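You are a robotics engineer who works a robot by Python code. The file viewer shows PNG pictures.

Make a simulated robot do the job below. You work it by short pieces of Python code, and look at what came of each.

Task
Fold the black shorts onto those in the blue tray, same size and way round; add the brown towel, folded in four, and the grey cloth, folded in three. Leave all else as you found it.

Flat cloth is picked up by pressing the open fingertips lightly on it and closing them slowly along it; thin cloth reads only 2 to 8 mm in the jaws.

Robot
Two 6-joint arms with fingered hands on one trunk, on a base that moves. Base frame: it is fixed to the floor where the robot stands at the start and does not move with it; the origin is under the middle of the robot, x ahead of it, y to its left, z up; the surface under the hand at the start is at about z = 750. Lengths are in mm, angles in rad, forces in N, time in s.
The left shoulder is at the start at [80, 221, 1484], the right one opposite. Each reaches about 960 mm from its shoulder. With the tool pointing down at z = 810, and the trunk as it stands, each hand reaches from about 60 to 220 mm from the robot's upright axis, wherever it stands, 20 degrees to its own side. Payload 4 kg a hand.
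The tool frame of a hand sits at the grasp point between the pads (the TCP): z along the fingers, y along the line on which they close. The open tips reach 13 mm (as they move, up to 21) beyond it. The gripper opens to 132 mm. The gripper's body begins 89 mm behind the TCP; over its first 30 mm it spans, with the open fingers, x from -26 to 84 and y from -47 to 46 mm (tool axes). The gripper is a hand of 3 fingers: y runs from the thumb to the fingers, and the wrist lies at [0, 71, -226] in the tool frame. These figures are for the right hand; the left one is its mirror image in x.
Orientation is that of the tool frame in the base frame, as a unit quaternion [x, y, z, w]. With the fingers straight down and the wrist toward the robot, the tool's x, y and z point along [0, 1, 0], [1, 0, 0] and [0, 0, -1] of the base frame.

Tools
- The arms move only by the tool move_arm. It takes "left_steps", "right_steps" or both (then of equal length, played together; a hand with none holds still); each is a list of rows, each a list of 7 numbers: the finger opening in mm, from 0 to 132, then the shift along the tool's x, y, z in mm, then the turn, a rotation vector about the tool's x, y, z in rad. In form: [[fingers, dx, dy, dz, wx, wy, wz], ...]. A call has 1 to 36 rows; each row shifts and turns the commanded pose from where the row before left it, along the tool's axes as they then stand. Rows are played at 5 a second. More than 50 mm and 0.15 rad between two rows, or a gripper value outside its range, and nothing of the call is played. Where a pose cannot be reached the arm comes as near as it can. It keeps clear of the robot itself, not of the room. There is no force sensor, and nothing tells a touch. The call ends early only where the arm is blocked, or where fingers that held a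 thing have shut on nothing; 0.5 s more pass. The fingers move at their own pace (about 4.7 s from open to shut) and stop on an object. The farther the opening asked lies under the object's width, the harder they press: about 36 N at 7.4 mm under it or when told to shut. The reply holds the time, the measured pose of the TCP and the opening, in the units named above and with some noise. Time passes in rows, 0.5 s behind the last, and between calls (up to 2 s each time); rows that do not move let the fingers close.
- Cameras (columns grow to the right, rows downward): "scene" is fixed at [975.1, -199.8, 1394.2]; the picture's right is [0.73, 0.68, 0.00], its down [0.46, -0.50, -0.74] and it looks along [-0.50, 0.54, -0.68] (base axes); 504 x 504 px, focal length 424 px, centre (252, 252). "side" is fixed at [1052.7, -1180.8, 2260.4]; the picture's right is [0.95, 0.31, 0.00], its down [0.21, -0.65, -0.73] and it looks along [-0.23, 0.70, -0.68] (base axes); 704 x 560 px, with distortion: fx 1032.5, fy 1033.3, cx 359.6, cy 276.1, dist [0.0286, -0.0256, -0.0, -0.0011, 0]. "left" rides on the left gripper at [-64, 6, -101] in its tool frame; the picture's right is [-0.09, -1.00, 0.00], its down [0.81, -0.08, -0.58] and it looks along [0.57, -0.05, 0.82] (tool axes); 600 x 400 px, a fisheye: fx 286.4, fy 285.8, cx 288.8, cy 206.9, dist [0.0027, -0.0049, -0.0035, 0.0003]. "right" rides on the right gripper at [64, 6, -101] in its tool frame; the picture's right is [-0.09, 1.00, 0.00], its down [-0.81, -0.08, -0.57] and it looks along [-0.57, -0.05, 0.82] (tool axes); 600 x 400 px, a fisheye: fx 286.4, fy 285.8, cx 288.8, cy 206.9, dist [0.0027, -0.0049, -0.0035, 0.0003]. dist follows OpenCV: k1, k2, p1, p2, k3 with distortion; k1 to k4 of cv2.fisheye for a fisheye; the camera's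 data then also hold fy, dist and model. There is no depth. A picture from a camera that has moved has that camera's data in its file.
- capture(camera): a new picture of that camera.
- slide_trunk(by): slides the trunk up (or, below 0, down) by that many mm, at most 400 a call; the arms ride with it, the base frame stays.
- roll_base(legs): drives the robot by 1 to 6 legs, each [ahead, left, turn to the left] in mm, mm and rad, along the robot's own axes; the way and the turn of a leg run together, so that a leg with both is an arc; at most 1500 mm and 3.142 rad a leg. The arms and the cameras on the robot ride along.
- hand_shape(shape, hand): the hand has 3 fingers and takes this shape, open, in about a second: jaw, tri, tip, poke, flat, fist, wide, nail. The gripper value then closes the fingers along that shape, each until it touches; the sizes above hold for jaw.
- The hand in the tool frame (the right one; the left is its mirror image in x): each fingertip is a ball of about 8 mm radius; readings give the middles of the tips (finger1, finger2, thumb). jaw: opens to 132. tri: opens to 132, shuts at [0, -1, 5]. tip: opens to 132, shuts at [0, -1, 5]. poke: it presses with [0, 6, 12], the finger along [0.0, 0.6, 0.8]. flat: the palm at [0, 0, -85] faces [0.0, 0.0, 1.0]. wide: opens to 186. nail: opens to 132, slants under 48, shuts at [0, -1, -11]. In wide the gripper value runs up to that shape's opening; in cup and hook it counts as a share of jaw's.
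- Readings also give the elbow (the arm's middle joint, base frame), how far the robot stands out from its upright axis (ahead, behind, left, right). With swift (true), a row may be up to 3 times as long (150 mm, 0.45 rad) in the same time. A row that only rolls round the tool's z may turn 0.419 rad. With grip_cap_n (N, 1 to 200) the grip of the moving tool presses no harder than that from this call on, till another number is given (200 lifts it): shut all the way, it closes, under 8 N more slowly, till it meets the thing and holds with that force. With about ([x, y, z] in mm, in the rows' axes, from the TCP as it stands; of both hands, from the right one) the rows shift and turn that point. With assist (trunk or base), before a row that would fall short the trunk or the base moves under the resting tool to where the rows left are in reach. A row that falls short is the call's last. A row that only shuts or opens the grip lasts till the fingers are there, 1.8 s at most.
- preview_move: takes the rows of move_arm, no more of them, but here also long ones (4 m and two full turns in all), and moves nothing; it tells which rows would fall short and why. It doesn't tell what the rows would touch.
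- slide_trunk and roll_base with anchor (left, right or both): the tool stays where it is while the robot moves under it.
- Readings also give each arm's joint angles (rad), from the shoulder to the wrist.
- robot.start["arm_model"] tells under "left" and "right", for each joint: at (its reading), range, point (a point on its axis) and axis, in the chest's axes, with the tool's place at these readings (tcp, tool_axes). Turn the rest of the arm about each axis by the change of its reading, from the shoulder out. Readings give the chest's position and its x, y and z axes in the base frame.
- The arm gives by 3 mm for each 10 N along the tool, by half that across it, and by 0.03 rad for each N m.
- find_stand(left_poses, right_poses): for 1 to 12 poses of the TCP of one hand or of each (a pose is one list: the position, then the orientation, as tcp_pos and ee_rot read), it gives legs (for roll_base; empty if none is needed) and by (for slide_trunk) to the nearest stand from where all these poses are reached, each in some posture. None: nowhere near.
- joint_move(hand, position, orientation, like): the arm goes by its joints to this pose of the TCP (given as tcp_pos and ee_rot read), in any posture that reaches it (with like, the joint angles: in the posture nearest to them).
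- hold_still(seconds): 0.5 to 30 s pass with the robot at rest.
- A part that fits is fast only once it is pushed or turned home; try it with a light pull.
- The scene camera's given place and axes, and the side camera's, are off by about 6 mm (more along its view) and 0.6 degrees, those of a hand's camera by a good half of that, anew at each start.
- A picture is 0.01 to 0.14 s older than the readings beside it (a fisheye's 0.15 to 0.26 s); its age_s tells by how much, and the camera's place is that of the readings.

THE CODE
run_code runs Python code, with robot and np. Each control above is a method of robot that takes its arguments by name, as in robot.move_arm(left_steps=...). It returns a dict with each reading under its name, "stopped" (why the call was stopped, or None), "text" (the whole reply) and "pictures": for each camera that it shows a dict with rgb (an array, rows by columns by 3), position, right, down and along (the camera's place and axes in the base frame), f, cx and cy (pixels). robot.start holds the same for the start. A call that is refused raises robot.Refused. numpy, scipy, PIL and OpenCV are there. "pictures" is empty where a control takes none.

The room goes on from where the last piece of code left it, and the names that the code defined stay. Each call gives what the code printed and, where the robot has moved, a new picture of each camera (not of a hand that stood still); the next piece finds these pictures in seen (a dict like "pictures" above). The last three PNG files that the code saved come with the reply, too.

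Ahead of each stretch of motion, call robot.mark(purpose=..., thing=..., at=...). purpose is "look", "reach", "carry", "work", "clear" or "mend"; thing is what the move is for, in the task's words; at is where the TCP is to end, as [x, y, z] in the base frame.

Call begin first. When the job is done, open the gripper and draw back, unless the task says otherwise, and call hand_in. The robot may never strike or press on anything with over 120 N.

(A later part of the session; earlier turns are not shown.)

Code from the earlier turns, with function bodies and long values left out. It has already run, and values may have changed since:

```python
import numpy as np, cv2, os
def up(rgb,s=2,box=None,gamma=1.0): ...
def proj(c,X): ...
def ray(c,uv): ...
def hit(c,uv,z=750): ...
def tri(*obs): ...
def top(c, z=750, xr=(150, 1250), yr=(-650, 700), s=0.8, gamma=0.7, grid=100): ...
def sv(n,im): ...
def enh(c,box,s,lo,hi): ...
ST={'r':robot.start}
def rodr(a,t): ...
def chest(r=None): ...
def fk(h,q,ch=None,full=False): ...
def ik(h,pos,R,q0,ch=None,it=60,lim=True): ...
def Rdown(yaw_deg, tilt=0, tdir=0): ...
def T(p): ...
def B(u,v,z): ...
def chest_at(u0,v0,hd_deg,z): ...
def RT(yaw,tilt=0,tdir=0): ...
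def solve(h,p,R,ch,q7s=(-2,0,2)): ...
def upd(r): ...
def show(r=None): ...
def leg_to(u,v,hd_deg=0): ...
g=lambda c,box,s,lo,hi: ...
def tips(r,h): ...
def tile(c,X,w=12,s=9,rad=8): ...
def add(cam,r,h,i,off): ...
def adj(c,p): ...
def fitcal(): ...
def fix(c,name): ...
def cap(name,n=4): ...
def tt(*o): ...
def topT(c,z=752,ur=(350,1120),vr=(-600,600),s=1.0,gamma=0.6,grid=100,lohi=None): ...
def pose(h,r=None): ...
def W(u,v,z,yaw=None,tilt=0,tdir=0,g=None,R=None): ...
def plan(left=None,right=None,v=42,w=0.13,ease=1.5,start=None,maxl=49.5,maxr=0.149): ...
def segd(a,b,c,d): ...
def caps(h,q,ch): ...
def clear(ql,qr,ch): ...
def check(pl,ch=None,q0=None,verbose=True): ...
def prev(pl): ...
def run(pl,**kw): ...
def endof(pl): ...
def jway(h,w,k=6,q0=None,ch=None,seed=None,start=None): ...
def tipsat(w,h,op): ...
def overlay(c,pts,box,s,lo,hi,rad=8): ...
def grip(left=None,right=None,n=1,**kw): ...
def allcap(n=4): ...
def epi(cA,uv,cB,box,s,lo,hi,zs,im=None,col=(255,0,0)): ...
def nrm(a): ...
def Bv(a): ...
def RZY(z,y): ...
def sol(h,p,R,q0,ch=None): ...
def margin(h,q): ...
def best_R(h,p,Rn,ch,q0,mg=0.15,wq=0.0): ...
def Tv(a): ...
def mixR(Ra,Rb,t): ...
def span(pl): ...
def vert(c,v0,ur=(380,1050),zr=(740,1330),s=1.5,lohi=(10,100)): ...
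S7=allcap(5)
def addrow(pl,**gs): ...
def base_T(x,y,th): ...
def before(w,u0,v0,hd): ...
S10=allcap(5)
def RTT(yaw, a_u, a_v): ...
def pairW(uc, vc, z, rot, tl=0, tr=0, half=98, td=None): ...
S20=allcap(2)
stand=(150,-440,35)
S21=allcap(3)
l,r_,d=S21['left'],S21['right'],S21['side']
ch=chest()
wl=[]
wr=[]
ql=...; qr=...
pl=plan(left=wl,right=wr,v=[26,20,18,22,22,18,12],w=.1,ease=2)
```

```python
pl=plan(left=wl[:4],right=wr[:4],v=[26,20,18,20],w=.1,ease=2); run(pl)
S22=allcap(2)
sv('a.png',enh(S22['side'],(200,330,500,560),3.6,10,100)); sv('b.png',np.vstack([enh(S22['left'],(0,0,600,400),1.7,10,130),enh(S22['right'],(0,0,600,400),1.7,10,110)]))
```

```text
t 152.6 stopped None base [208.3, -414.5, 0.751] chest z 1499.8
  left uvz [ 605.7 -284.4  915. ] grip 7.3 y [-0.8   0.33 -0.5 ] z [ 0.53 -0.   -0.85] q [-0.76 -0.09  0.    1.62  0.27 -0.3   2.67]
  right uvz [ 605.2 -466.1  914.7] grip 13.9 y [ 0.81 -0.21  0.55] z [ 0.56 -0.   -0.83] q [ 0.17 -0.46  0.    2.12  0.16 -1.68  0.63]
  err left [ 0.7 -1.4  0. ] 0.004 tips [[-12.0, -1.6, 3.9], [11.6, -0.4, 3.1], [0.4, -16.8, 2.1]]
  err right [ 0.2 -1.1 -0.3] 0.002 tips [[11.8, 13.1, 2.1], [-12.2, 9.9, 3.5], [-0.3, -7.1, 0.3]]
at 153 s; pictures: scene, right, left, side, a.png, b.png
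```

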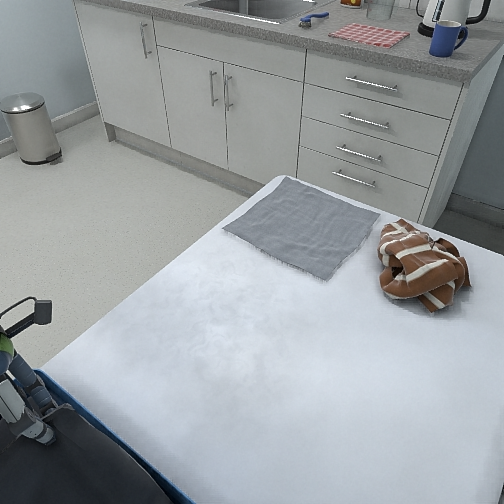

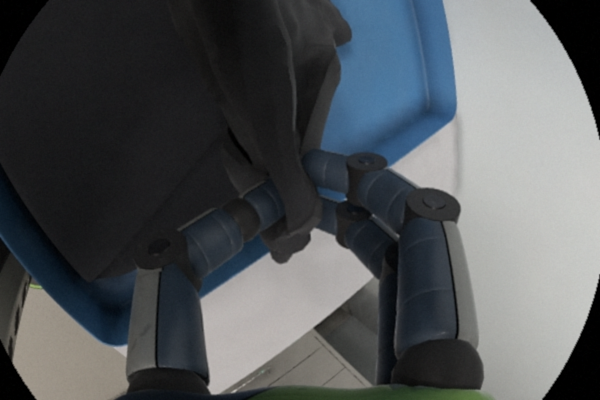

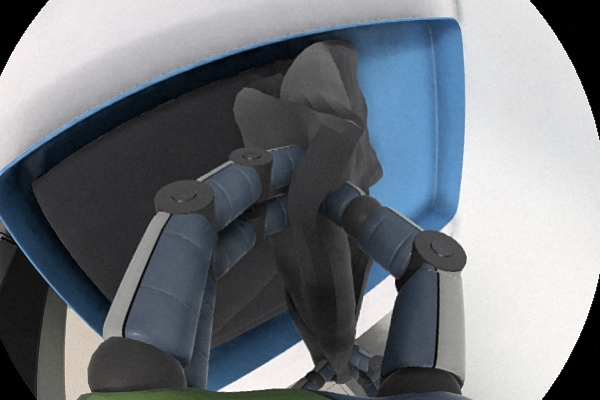

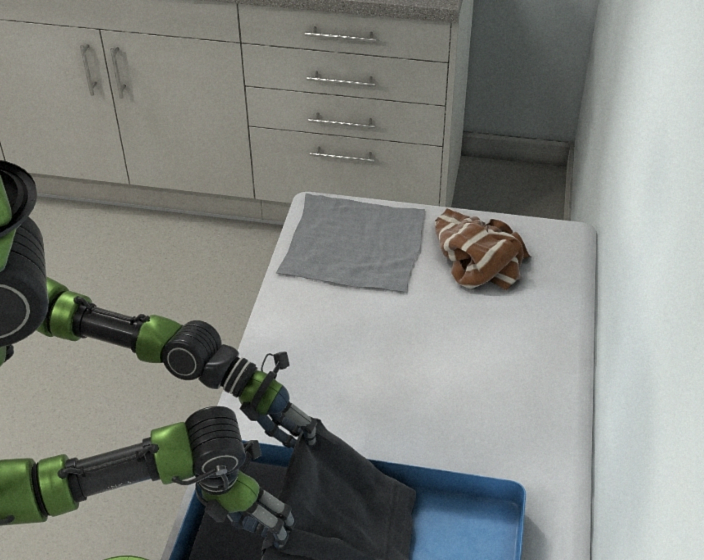

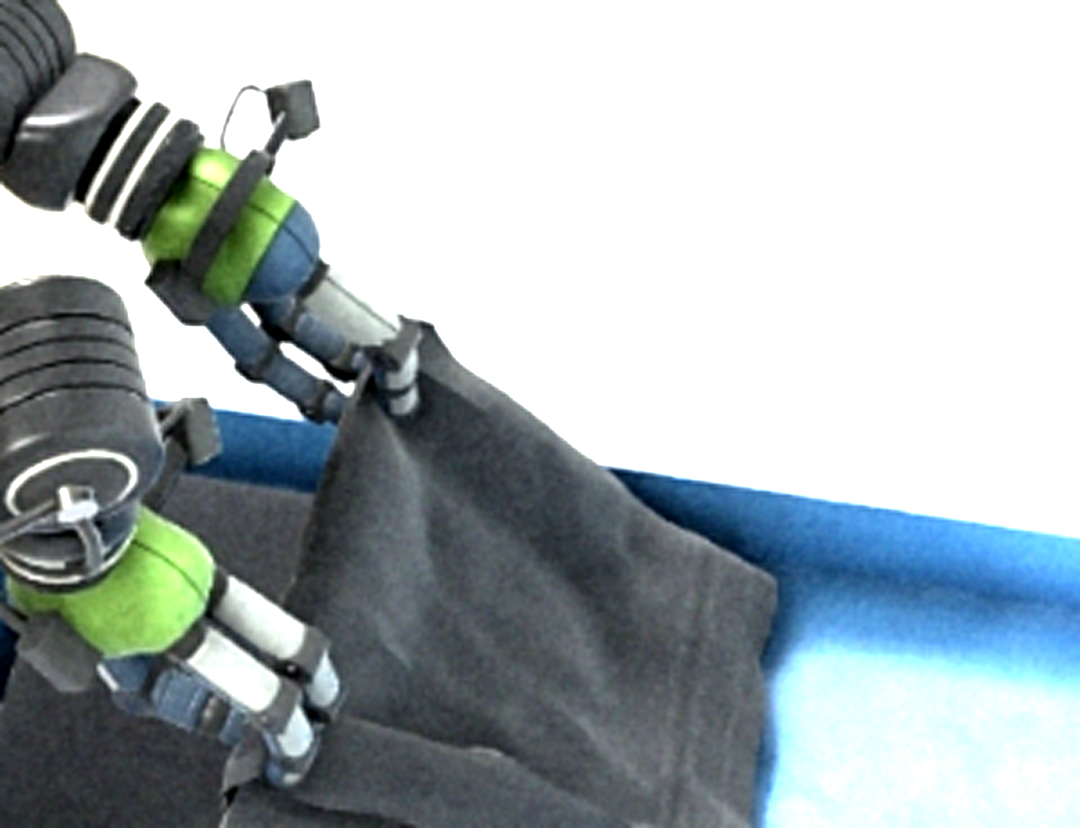

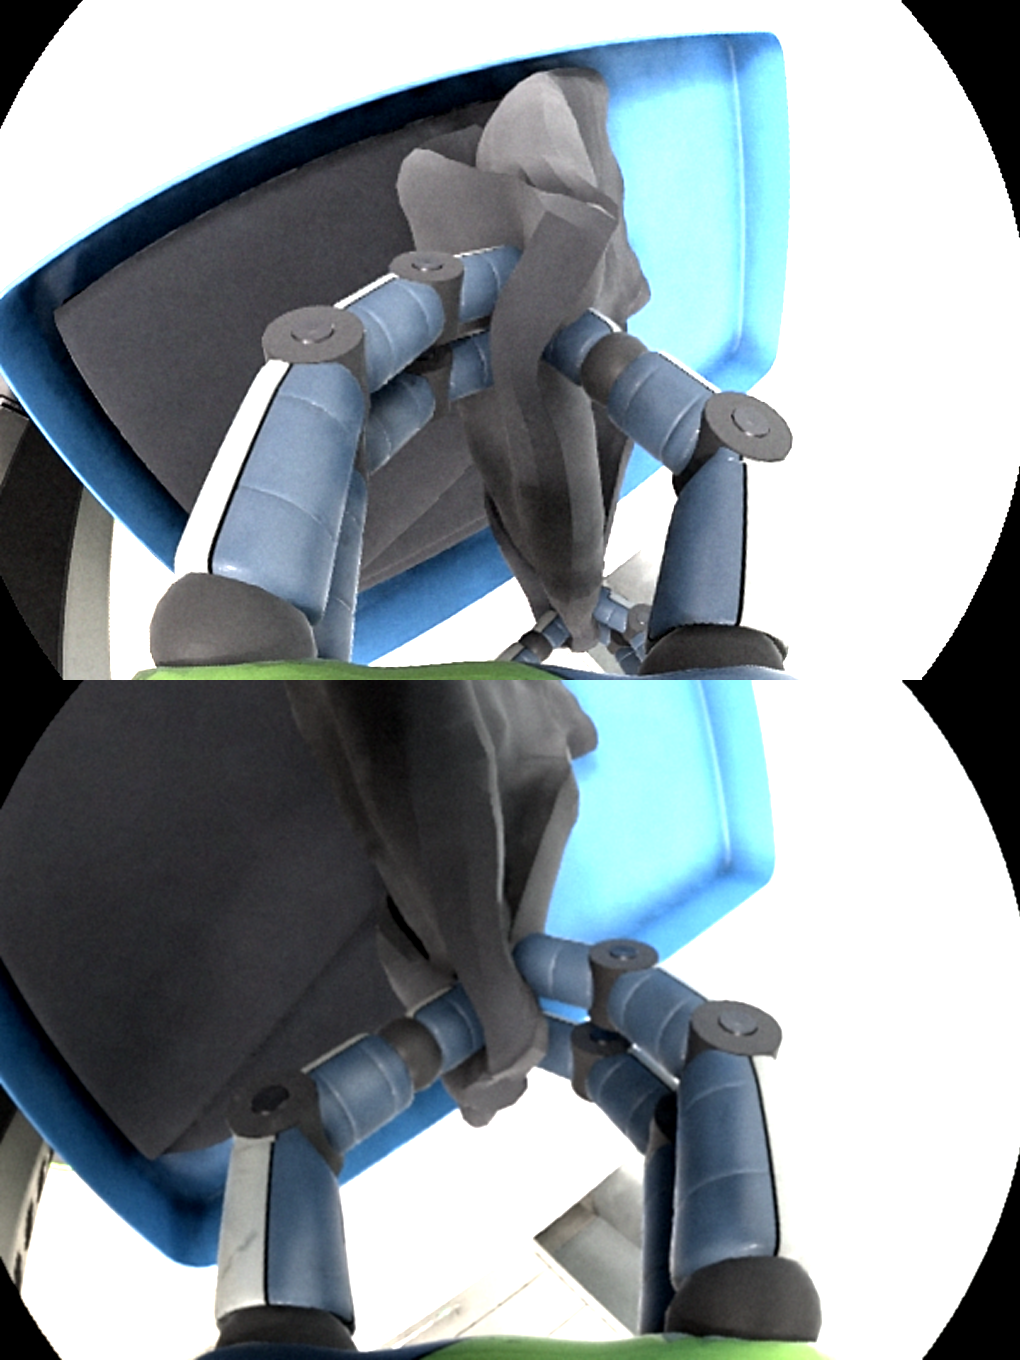

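```python
print('hem inner',T(hit(S22['left'],(243,88),782)),'hem outer',T(hit(S22['right'],(222,147),782)))
pl=plan(left=wl[4:],right=wr[4:],v=[20,18,12],w=.1,ease=2); check(pl); run(pl)
S23=allcap(3)
sv('a.png',enh(S23['side'],(170,380,470,560),3.8,10,100)); sv('b.png',np.vstack([enh(S23['left'],(0,0,600,400),1.7,10,110),enh(S23['right'],(0,0,600,400),1.7,10,100)]))
sv('c.png',np.hstack([topT(S23['side'],795,(400,800),(-480,-180),2,1,50,(10,100)),topT(S23['scene'],795,(400,800),(-480,-180),2,1,50,(10,110))]))
```

```text
hem inner [ 650.6 -257.   782. ] hem outer [ 620.5 -476.3  782. ]
left rows 12 bad [] 
   qmin [-0.76 -0.17  1.6   0.18 -0.79  2.64] qmax [-0.75 -0.09  1.66  0.3  -0.3   2.87] maxstep 0.06 elbow z 1124
right rows 12 bad [] 
   qmin [ 0.13 -0.47  1.86  0.16 -1.91  0.64] qmax [ 0.16 -0.43  2.12  0.42 -1.69  0.72] maxstep 0.04 elbow z 1143
arm-arm clearance 53 at 0
t 155.5 stopped None base [208.3, -414.6, 0.751] chest z 1499.8
  left uvz [ 475.7 -283.7  825.6] grip 7.3 y [-0.95  0.32 -0.  ] z [ 0. -0. -1.] q [-0.77 -0.14  0.    1.61  0.17 -0.78  2.88]
  right uvz [ 476.  -465.3  826.3] grip 13.9 y [ 0.97 -0.22  0.06] z [ 0.06  0.   -1.  ] q [ 0.17 -0.44  0.    1.86  0.42 -1.91  0.71]
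  err left [-0.3 -0.7 -0.4] 0.004 tips [[-12.0, -1.6, 3.9], [11.8, 0.6, 2.9], [0.1, -16.6, 0.6]]
  err right [-0.  -0.3  0.3] 0.002 tips [[11.9, 12.1, 2.6], [-12.2, 9.9, 3.5], [-0.3, -7.1, 0.3]]
at 157 s; pictures: scene, right, left, side, a.png, b.png, c.png
```

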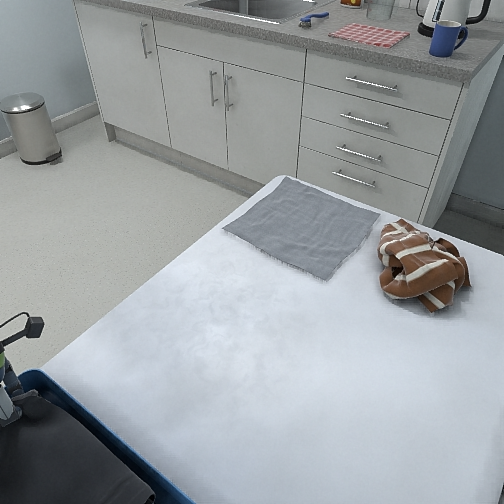

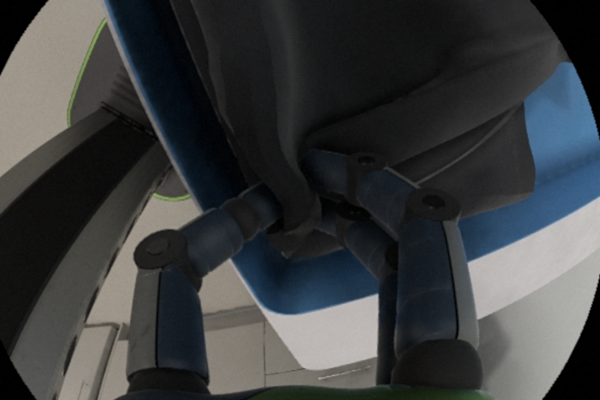

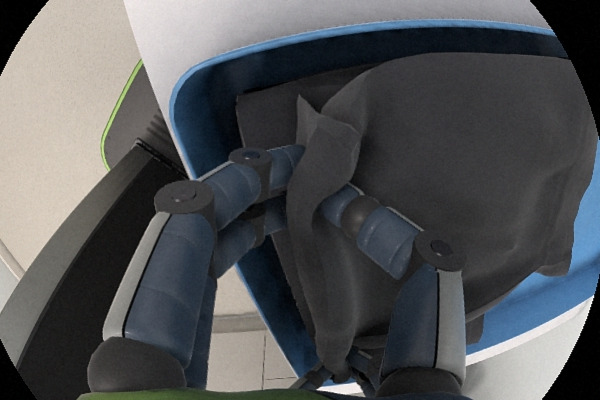

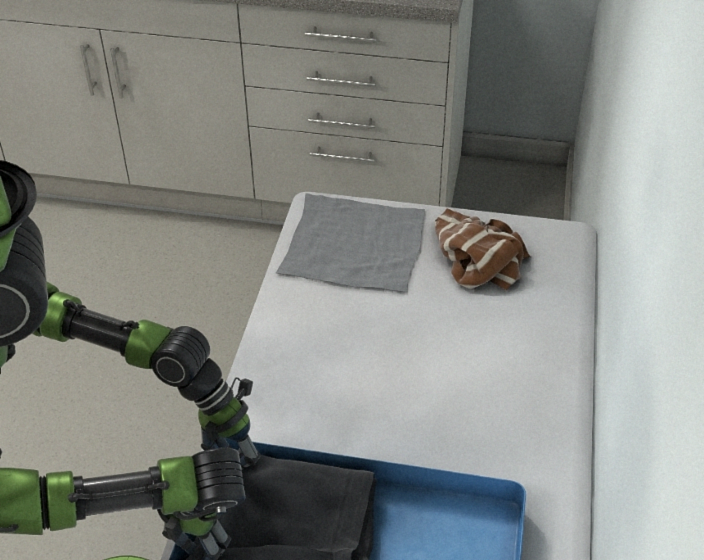

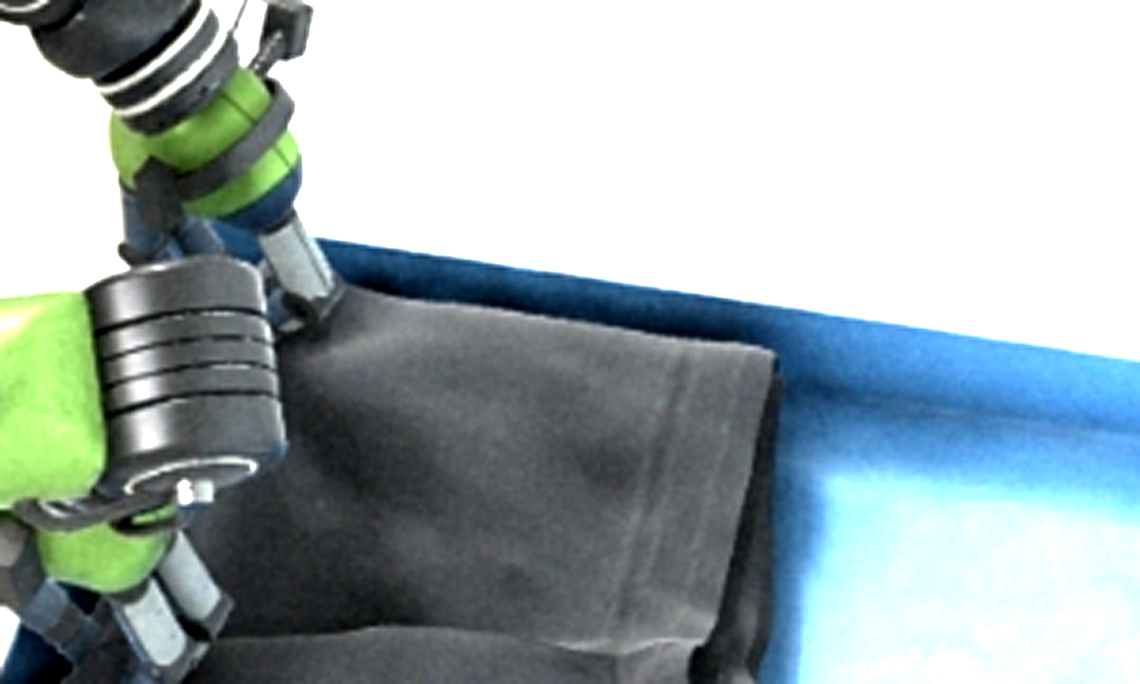

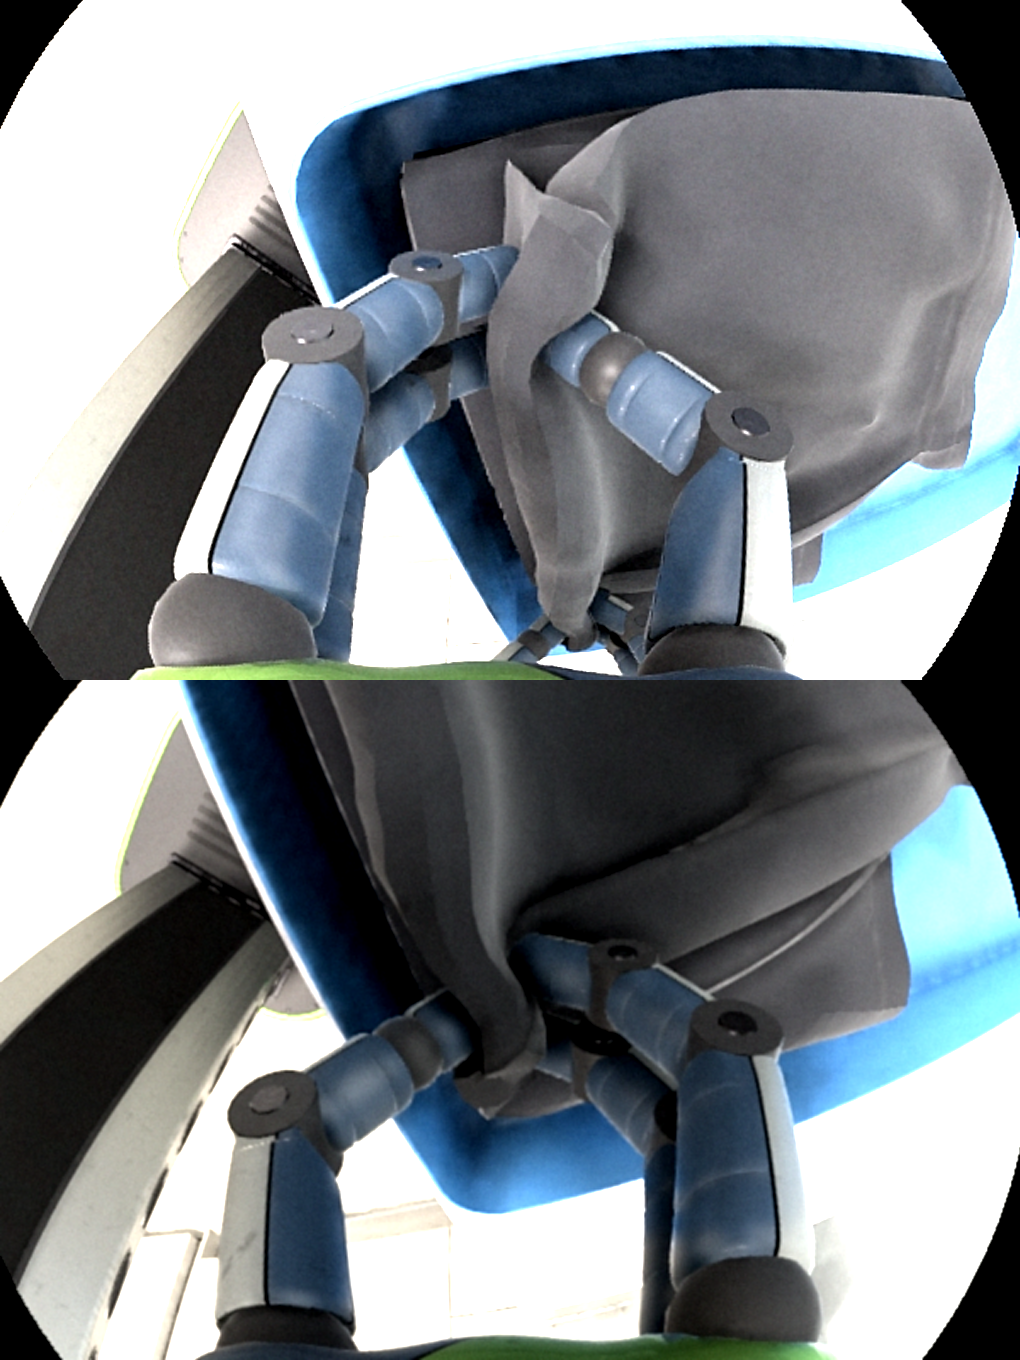

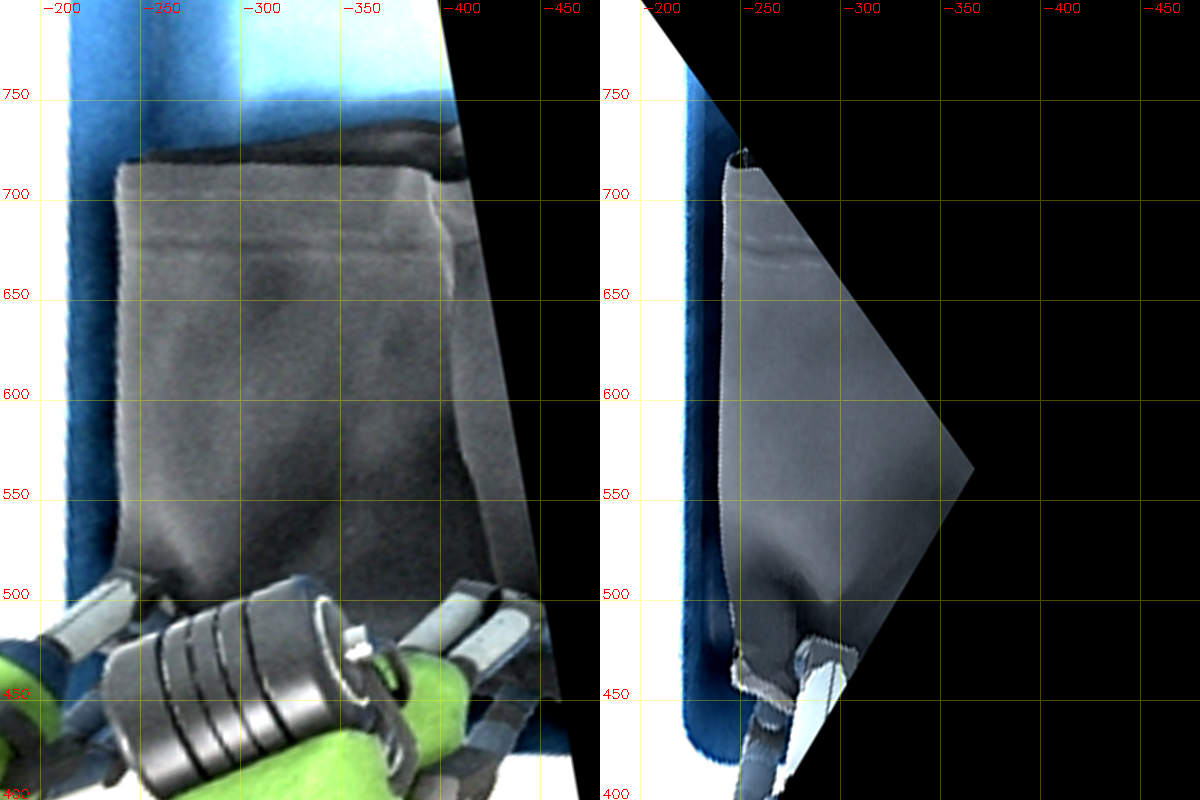

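```python
robot.mark(purpose='clear',thing='black shorts',at=B(500,-283,930).tolist())
grip(left=34,right=40)
ch=chest(); ql=np.array(ST['r']['left_joint angles']); qr=np.array(ST['r']['right_joint angles'])
qr,Rr1,_,a1=best_R('right',B(480,-466,875),RT(-18,8,0),ch,qr,.1); qr,Rr2,_,a2=best_R('right',B(540,-450,950),RT(-50,10,0),ch,qr,.1); print(a1,a2)
pl=plan(left=[W(476,-283,875,160),W(540,-250,950,140)],right=[W(480,-466,875,R=Rr1),W(540,-450,950,R=Rr2)],v=[22,34]); check(pl); run(pl)
S24=allcap(4)
k2=dict(z=798,ur=(400,800),vr=(-600,-190),s=1.6,gamma=1,grid=50)
sv('a.png',np.hstack([topT(S24['left'],lohi=(15,110),**k2),topT(S24['right'],lohi=(10,100),**k2)]))
sv('b.png',enh(S24['side'],(170,380,470,560),3.8,10,100))
```

```text
t 158.2 stopped None base [208.3, -414.6, 0.751] chest z 1499.8
  left uvz [ 475.4 -283.4  825.8] grip 35.2 y [-0.95  0.32 -0.  ] z [ 0. -0. -1.] q [-0.77 -0.14  0.    1.61  0.17 -0.78  2.88]
  right uvz [ 475.5 -465.4  826.4] grip 32.5 y [ 0.97 -0.22  0.06] z [ 0.06  0.01 -1.  ] q [ 0.17 -0.44  0.    1.86  0.42 -1.91  0.7 ]
  tips [[[-12.1, 24.6, 5.0], [12.4, 24.5, 4.8], [0.3, -26.3, 3.8]], [[11.8, 20.9, 4.3], [-12.1, 21.7, 3.7], [0.2, -19.3, 2.1]]]
0.336076786825712 9.086784386542734e-11
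left rows 9 bad [] 
   qmin [-0.76 -0.15  1.6   0.17 -1.29  2.41] qmax [-0.59  0.05  1.82  0.46 -0.78  2.88] maxstep 0.1 elbow z 1124
right rows 9 bad [] 
   qmin [ 0.15 -0.52  1.86  0.42 -1.91  0.72] qmax [ 0.28 -0.43  2.23  0.61 -1.84  1.31] maxstep 0.1 elbow z 1143
arm-arm clearance 54 at 0
t 160.3 stopped None base [208.3, -414.6, 0.751] chest z 1499.8
  left uvz [ 498.3 -272.2  918.9] grip 35.2 y [-0.86  0.51 -0.  ] z [ 0.  0. -1.] q [-0.69 -0.09  0.    1.83  0.32 -1.12  2.63]
  right uvz [ 497.8 -462.6  912.4] grip 39.4 y [ 0.83 -0.54  0.13] z [ 0.16  0.   -0.99] q [ 0.24 -0.52  0.    2.17  0.53 -1.89  1.03]
  err left [-41.7 -22.2 -31.1] 0.162 tips [[-12.1, 24.6, 5.0], [12.4, 24.5, 4.8], [0.3, -26.3, 3.8]]
  err right [-42.2 -12.6 -37.6] 0.298 tips [[11.6, 28.4, 4.7], [-11.6, 28.0, 5.5], [0.7, -28.6, 4.6]]
at 160 s; pictures: scene, right, left, side, a.png, b.png
```

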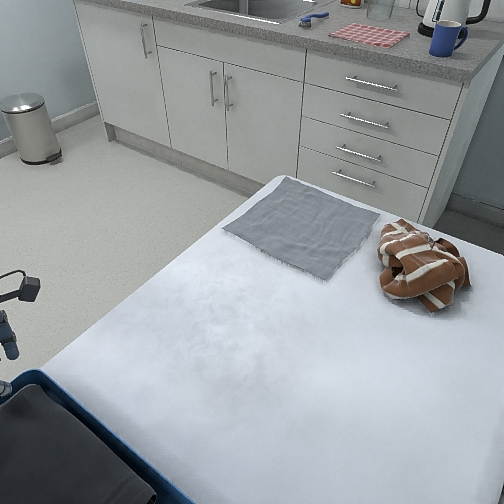

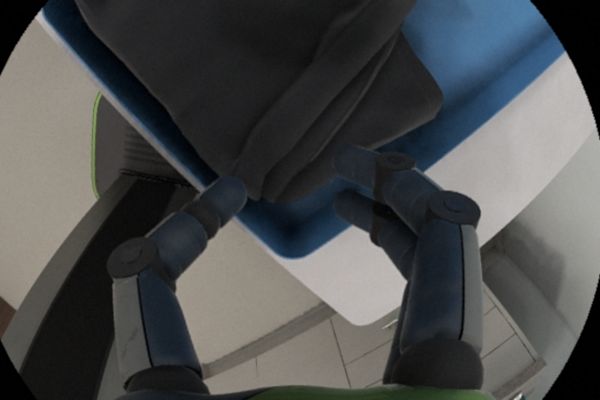

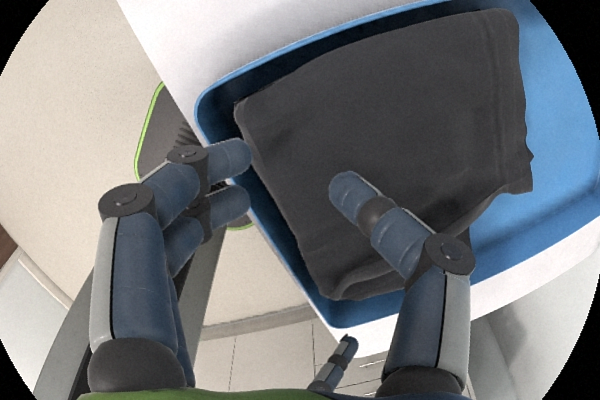

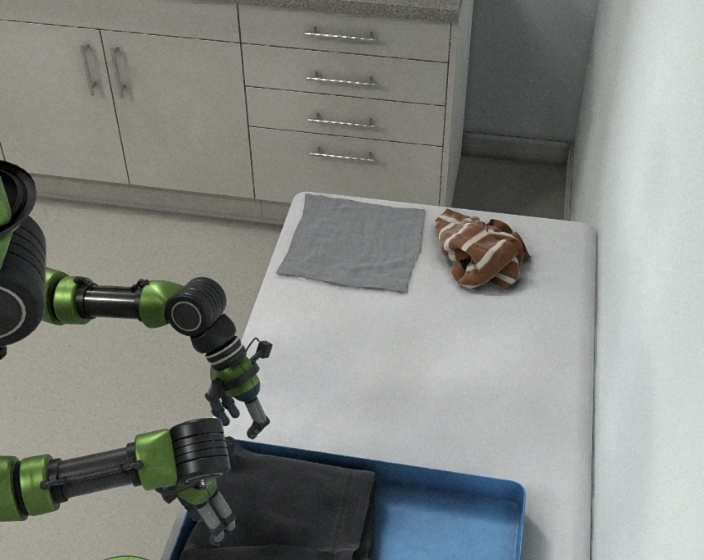

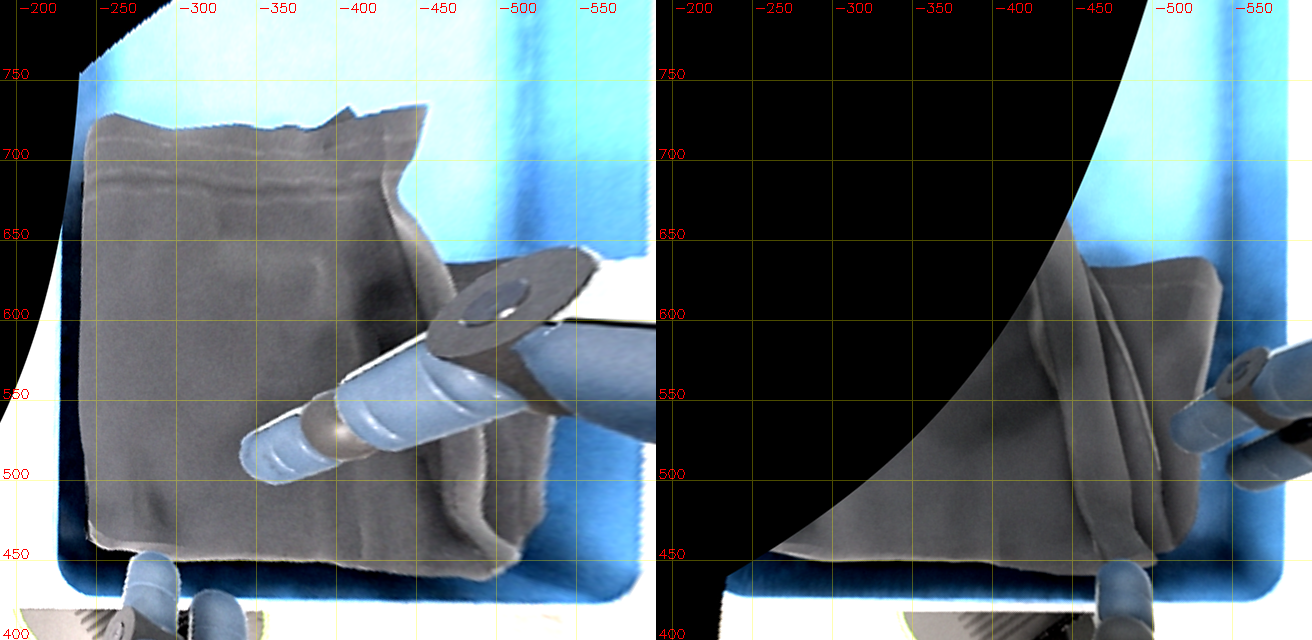

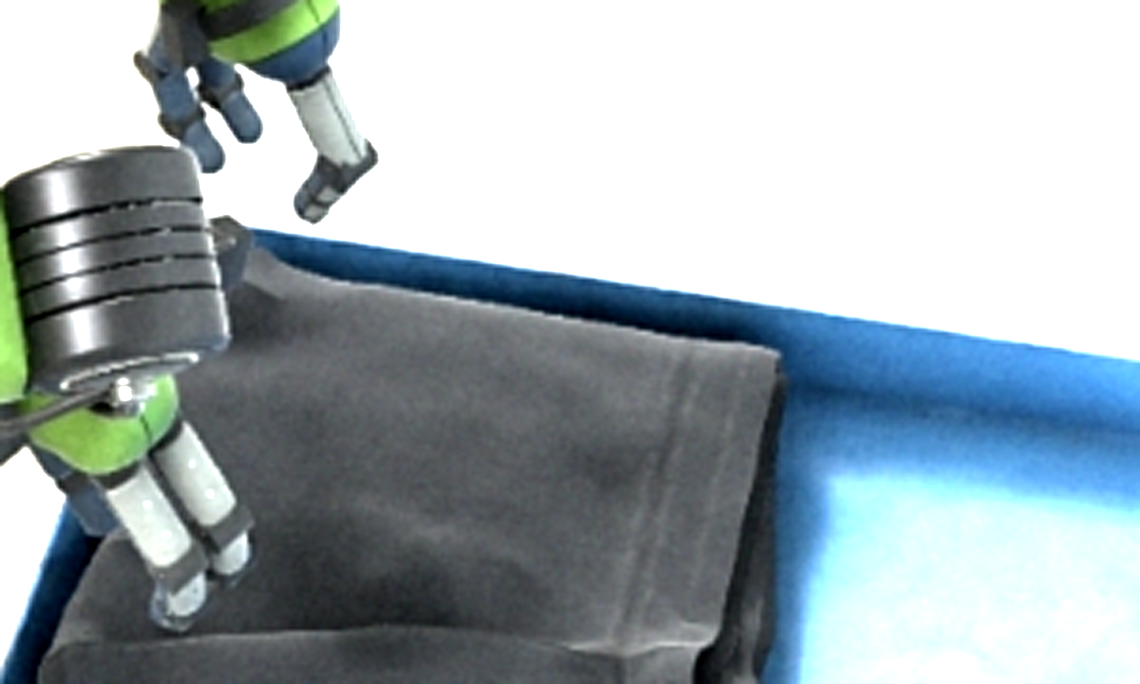

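```python
print(ST['r']['text'][-600:]); print(ST['r']['text'][:300])
sv('a.png',enh(S24['right'],(150,0,460,220),4,10,80)); sv('b.png',enh(S24['left'],(220,0,560,320),3.4,20,110)); sv('c.png',enh(S24['side'],(170,490,400,560),5,10,90))
```

```text
, 0.0, 2.171, 0.529, -1.894, 1.033]
right_elbow: [283.0, -597.0, 1156.0]
right hand out of reach, approached as far as the arm can: row 6 (row 6: the arm would meet the robot's body; short by 7.0 mm and 0.035 rad)
left joints allow a turn about the tool's z of: [1.571, -0.175]
right joints allow a turn about the tool's z of: [0.0, -0.175]
trunk travel left (down, up): [-752.0, 88.0]
robot x, y, heading: [208.3, -414.6, 0.751]
stands out: [460.0, 290.0, 320.0, 320.0]
chest position: [209.6, -413.6, 1499.8]
chest axes: [[0.7305, 0.6829, -0.0007], [-0.6829, 0.7305, 0.0003], [0.0007, 0.0002, 1.0]]
clock: 160.3
left_tcp_pos: [530.3, -203.0, 918.9]
left_ee_rot: [-0.552, 0.834, 0.0, 0.001]
left_grip_width: 35.2
left_shape: jaw
left_fingertips: [[-12.1, 24.6, 5.0], [12.4, 24.5, 4.8], [0.3, -26.3, 3.8]]
left_joint angles: [-0.688, -0.087, 0.0, 1.831, 0.325, -1.122, 2.628]
left_elbow: [121.0, -198.
at 160 s; pictures: a.png, b.png, c.png
```

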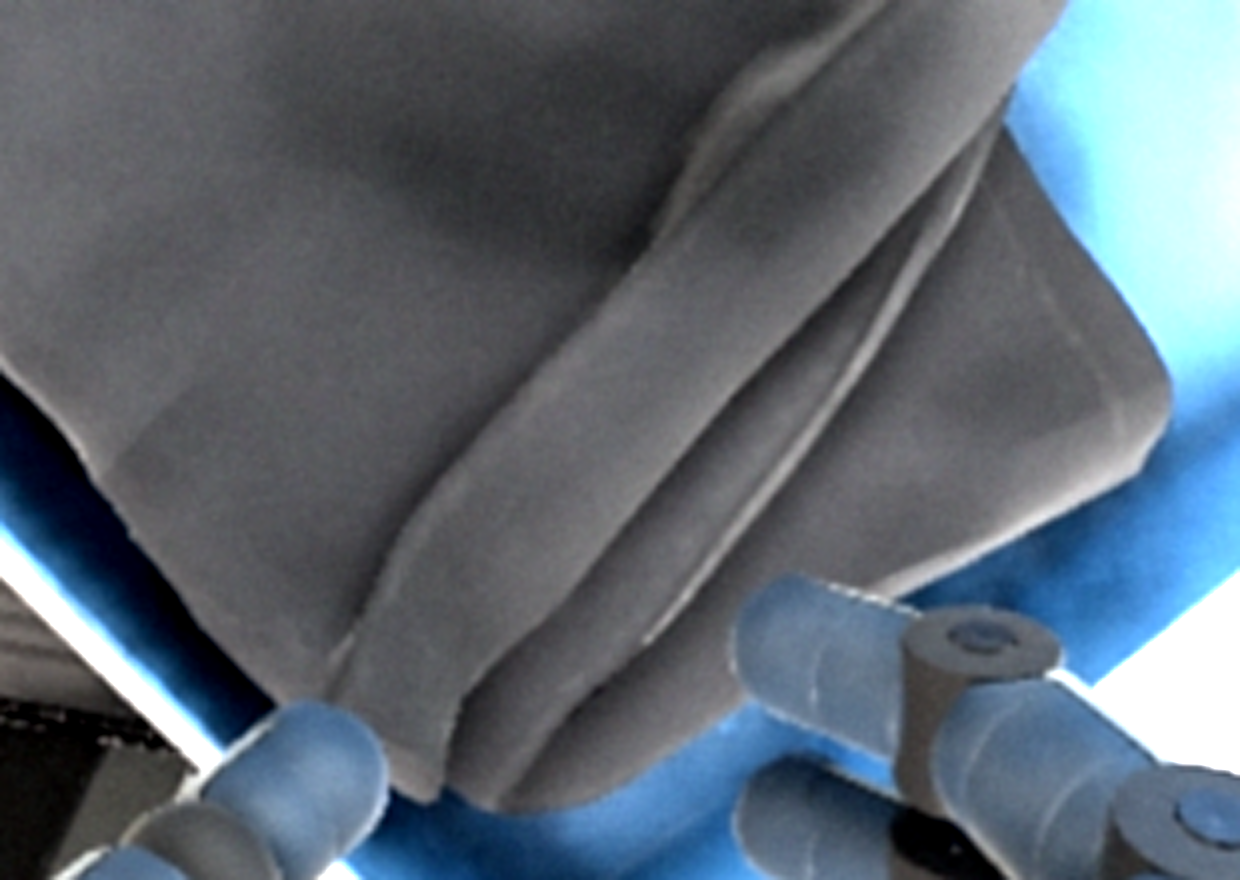

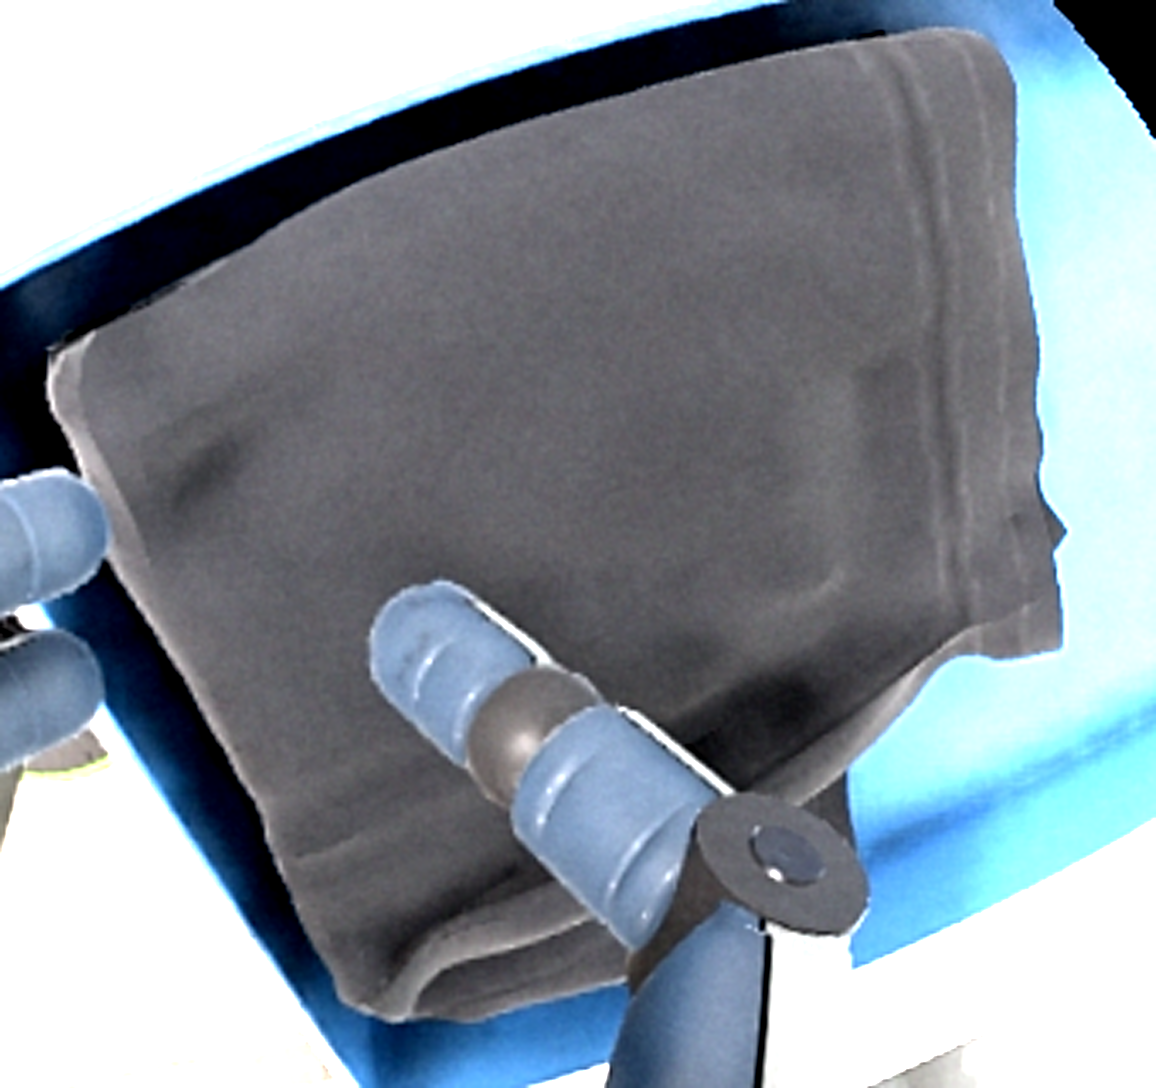

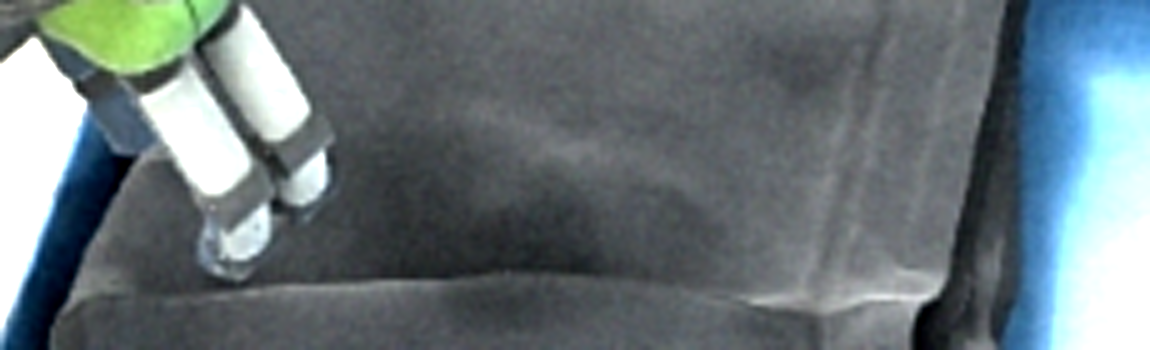

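```python
s=cap('scene',10); d=cap('side',10); S25={'scene':s,'side':d}
sv('a.png',enh(s,(368,208,480,322),10,10,220)); sv('b.png',enh(d,(425,200,540,297),10,10,200))
sv('c.png',np.hstack([topT(s,760,(700,1000),(270,580),2.2,.8,50),topT(d,760,(700,1000),(270,580),2.2,.8,50)]))
```

```text
at 160 s; pictures: a.png, b.png, c.png
```

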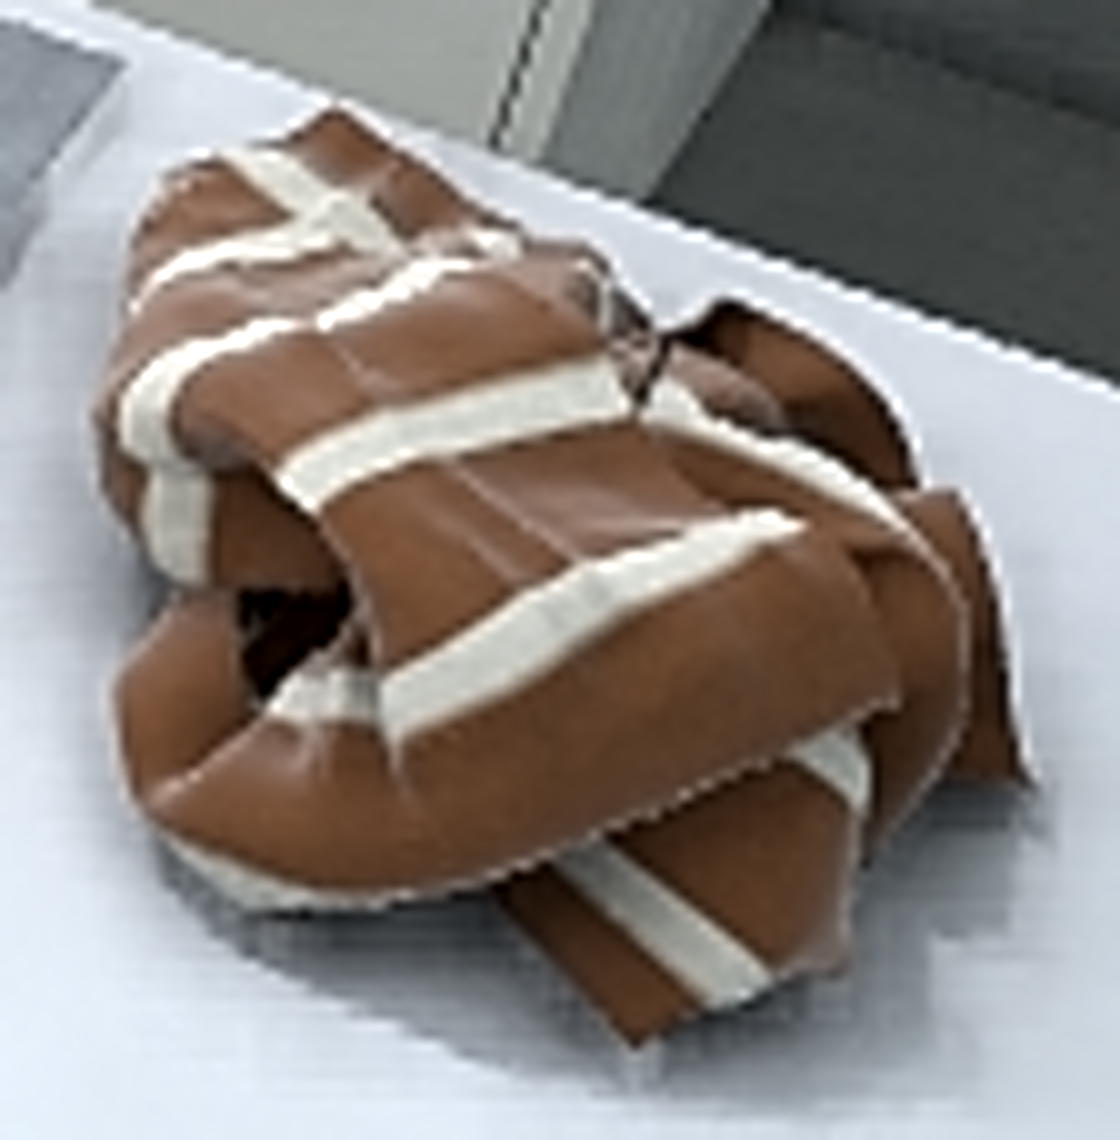

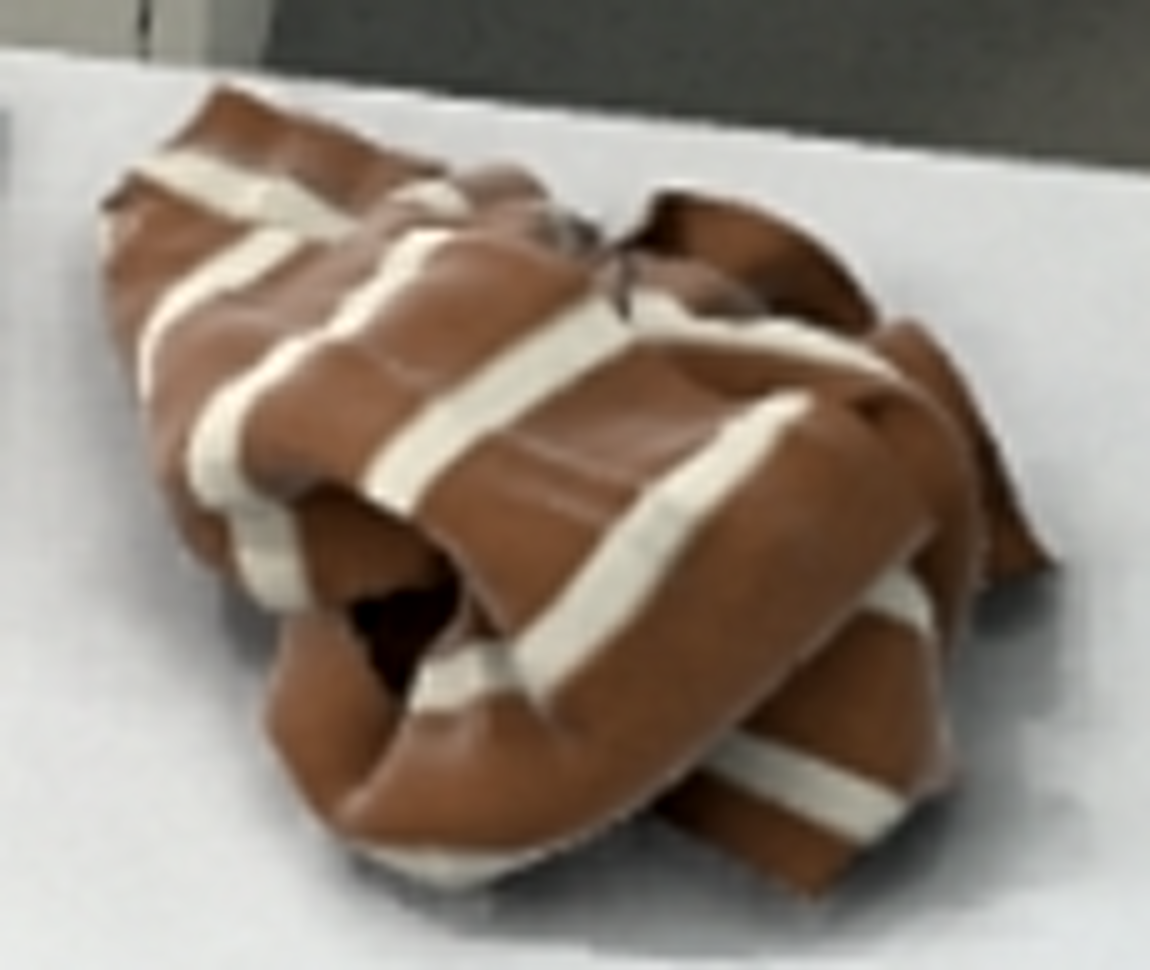

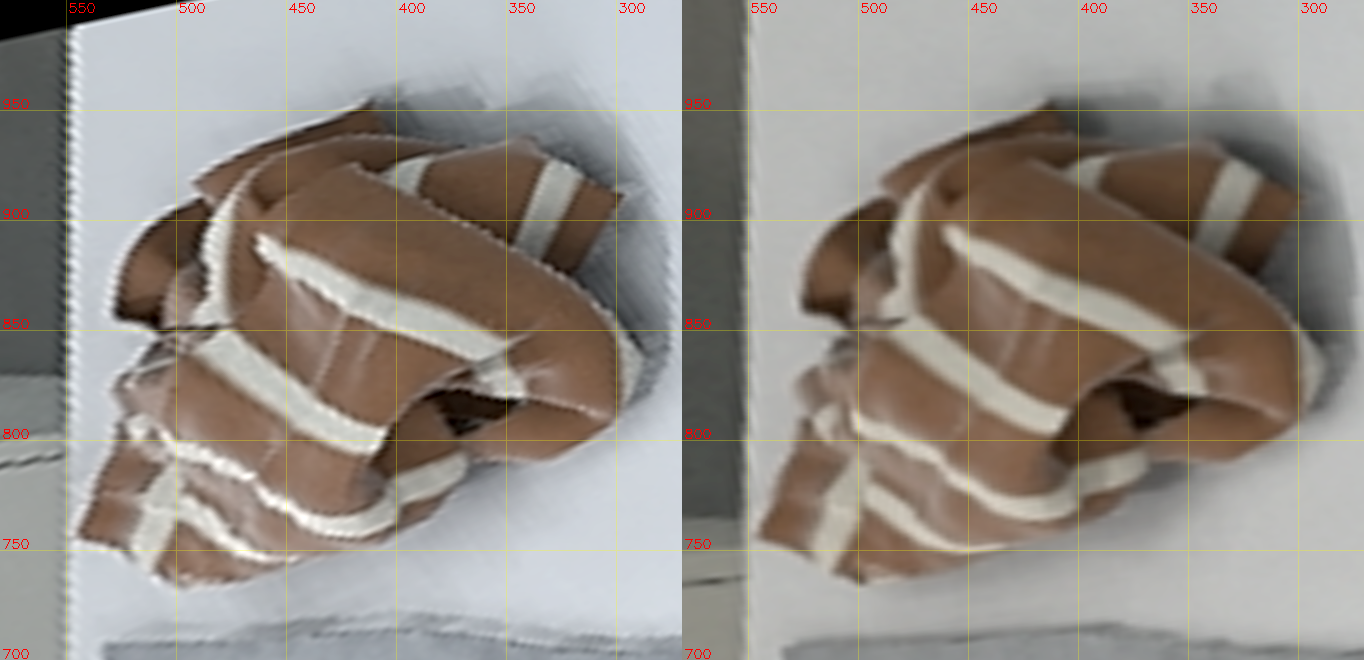

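```python
im=overlay(S7['left'],[B(440,520,z) for z in (700,600,500,400,300)],(0,270,200,400),4,40,200,4)
im2=enh(S20['right'],(0,230,200,360),4,30,160)
sv('a.png',np.vstack([im,im2]))
for k in ['S7','S8','S9','S19','S20']:
    S=globals()[k]
    for h in ['left','right']: print(k,h,T(S[h]['position']),proj(S[h],B(440,520,600)).round(),proj(S[h],B(440,-690,600)).round())
```

```text
S7 left [ 553.6 -191.3  929.3] [ 26. 240.] [613. 188.]
S7 right [ 924.6 -210.8  907.3] [111. 261.] [572. 286.]
S8 left [582.9 262.4 935.2] [70.  7.] [465. 344.]
S8 right [ 926.  -210.1  908.4] [112. 262.] [573. 287.]
S9 left [444.4 307.1 877.1] [ 259. -146.] [324. 402.]
S9 right [ 926.  -209.9  908.3] [112. 262.] [573. 287.]
S19 left [754.5  56.6 945.1] [ 81. 248.] [592. 209.]
S19 right [558.2  46.8 945.6] [ 55. 193.] [625. 103.]
S20 left [736.7  63.6 867.6] [ 40. 252.] [594. 248.]
S20 right [554.6  48.  868.1] [ 29. 219.] [646. 116.]
at 160 s; pictures: a.png
```

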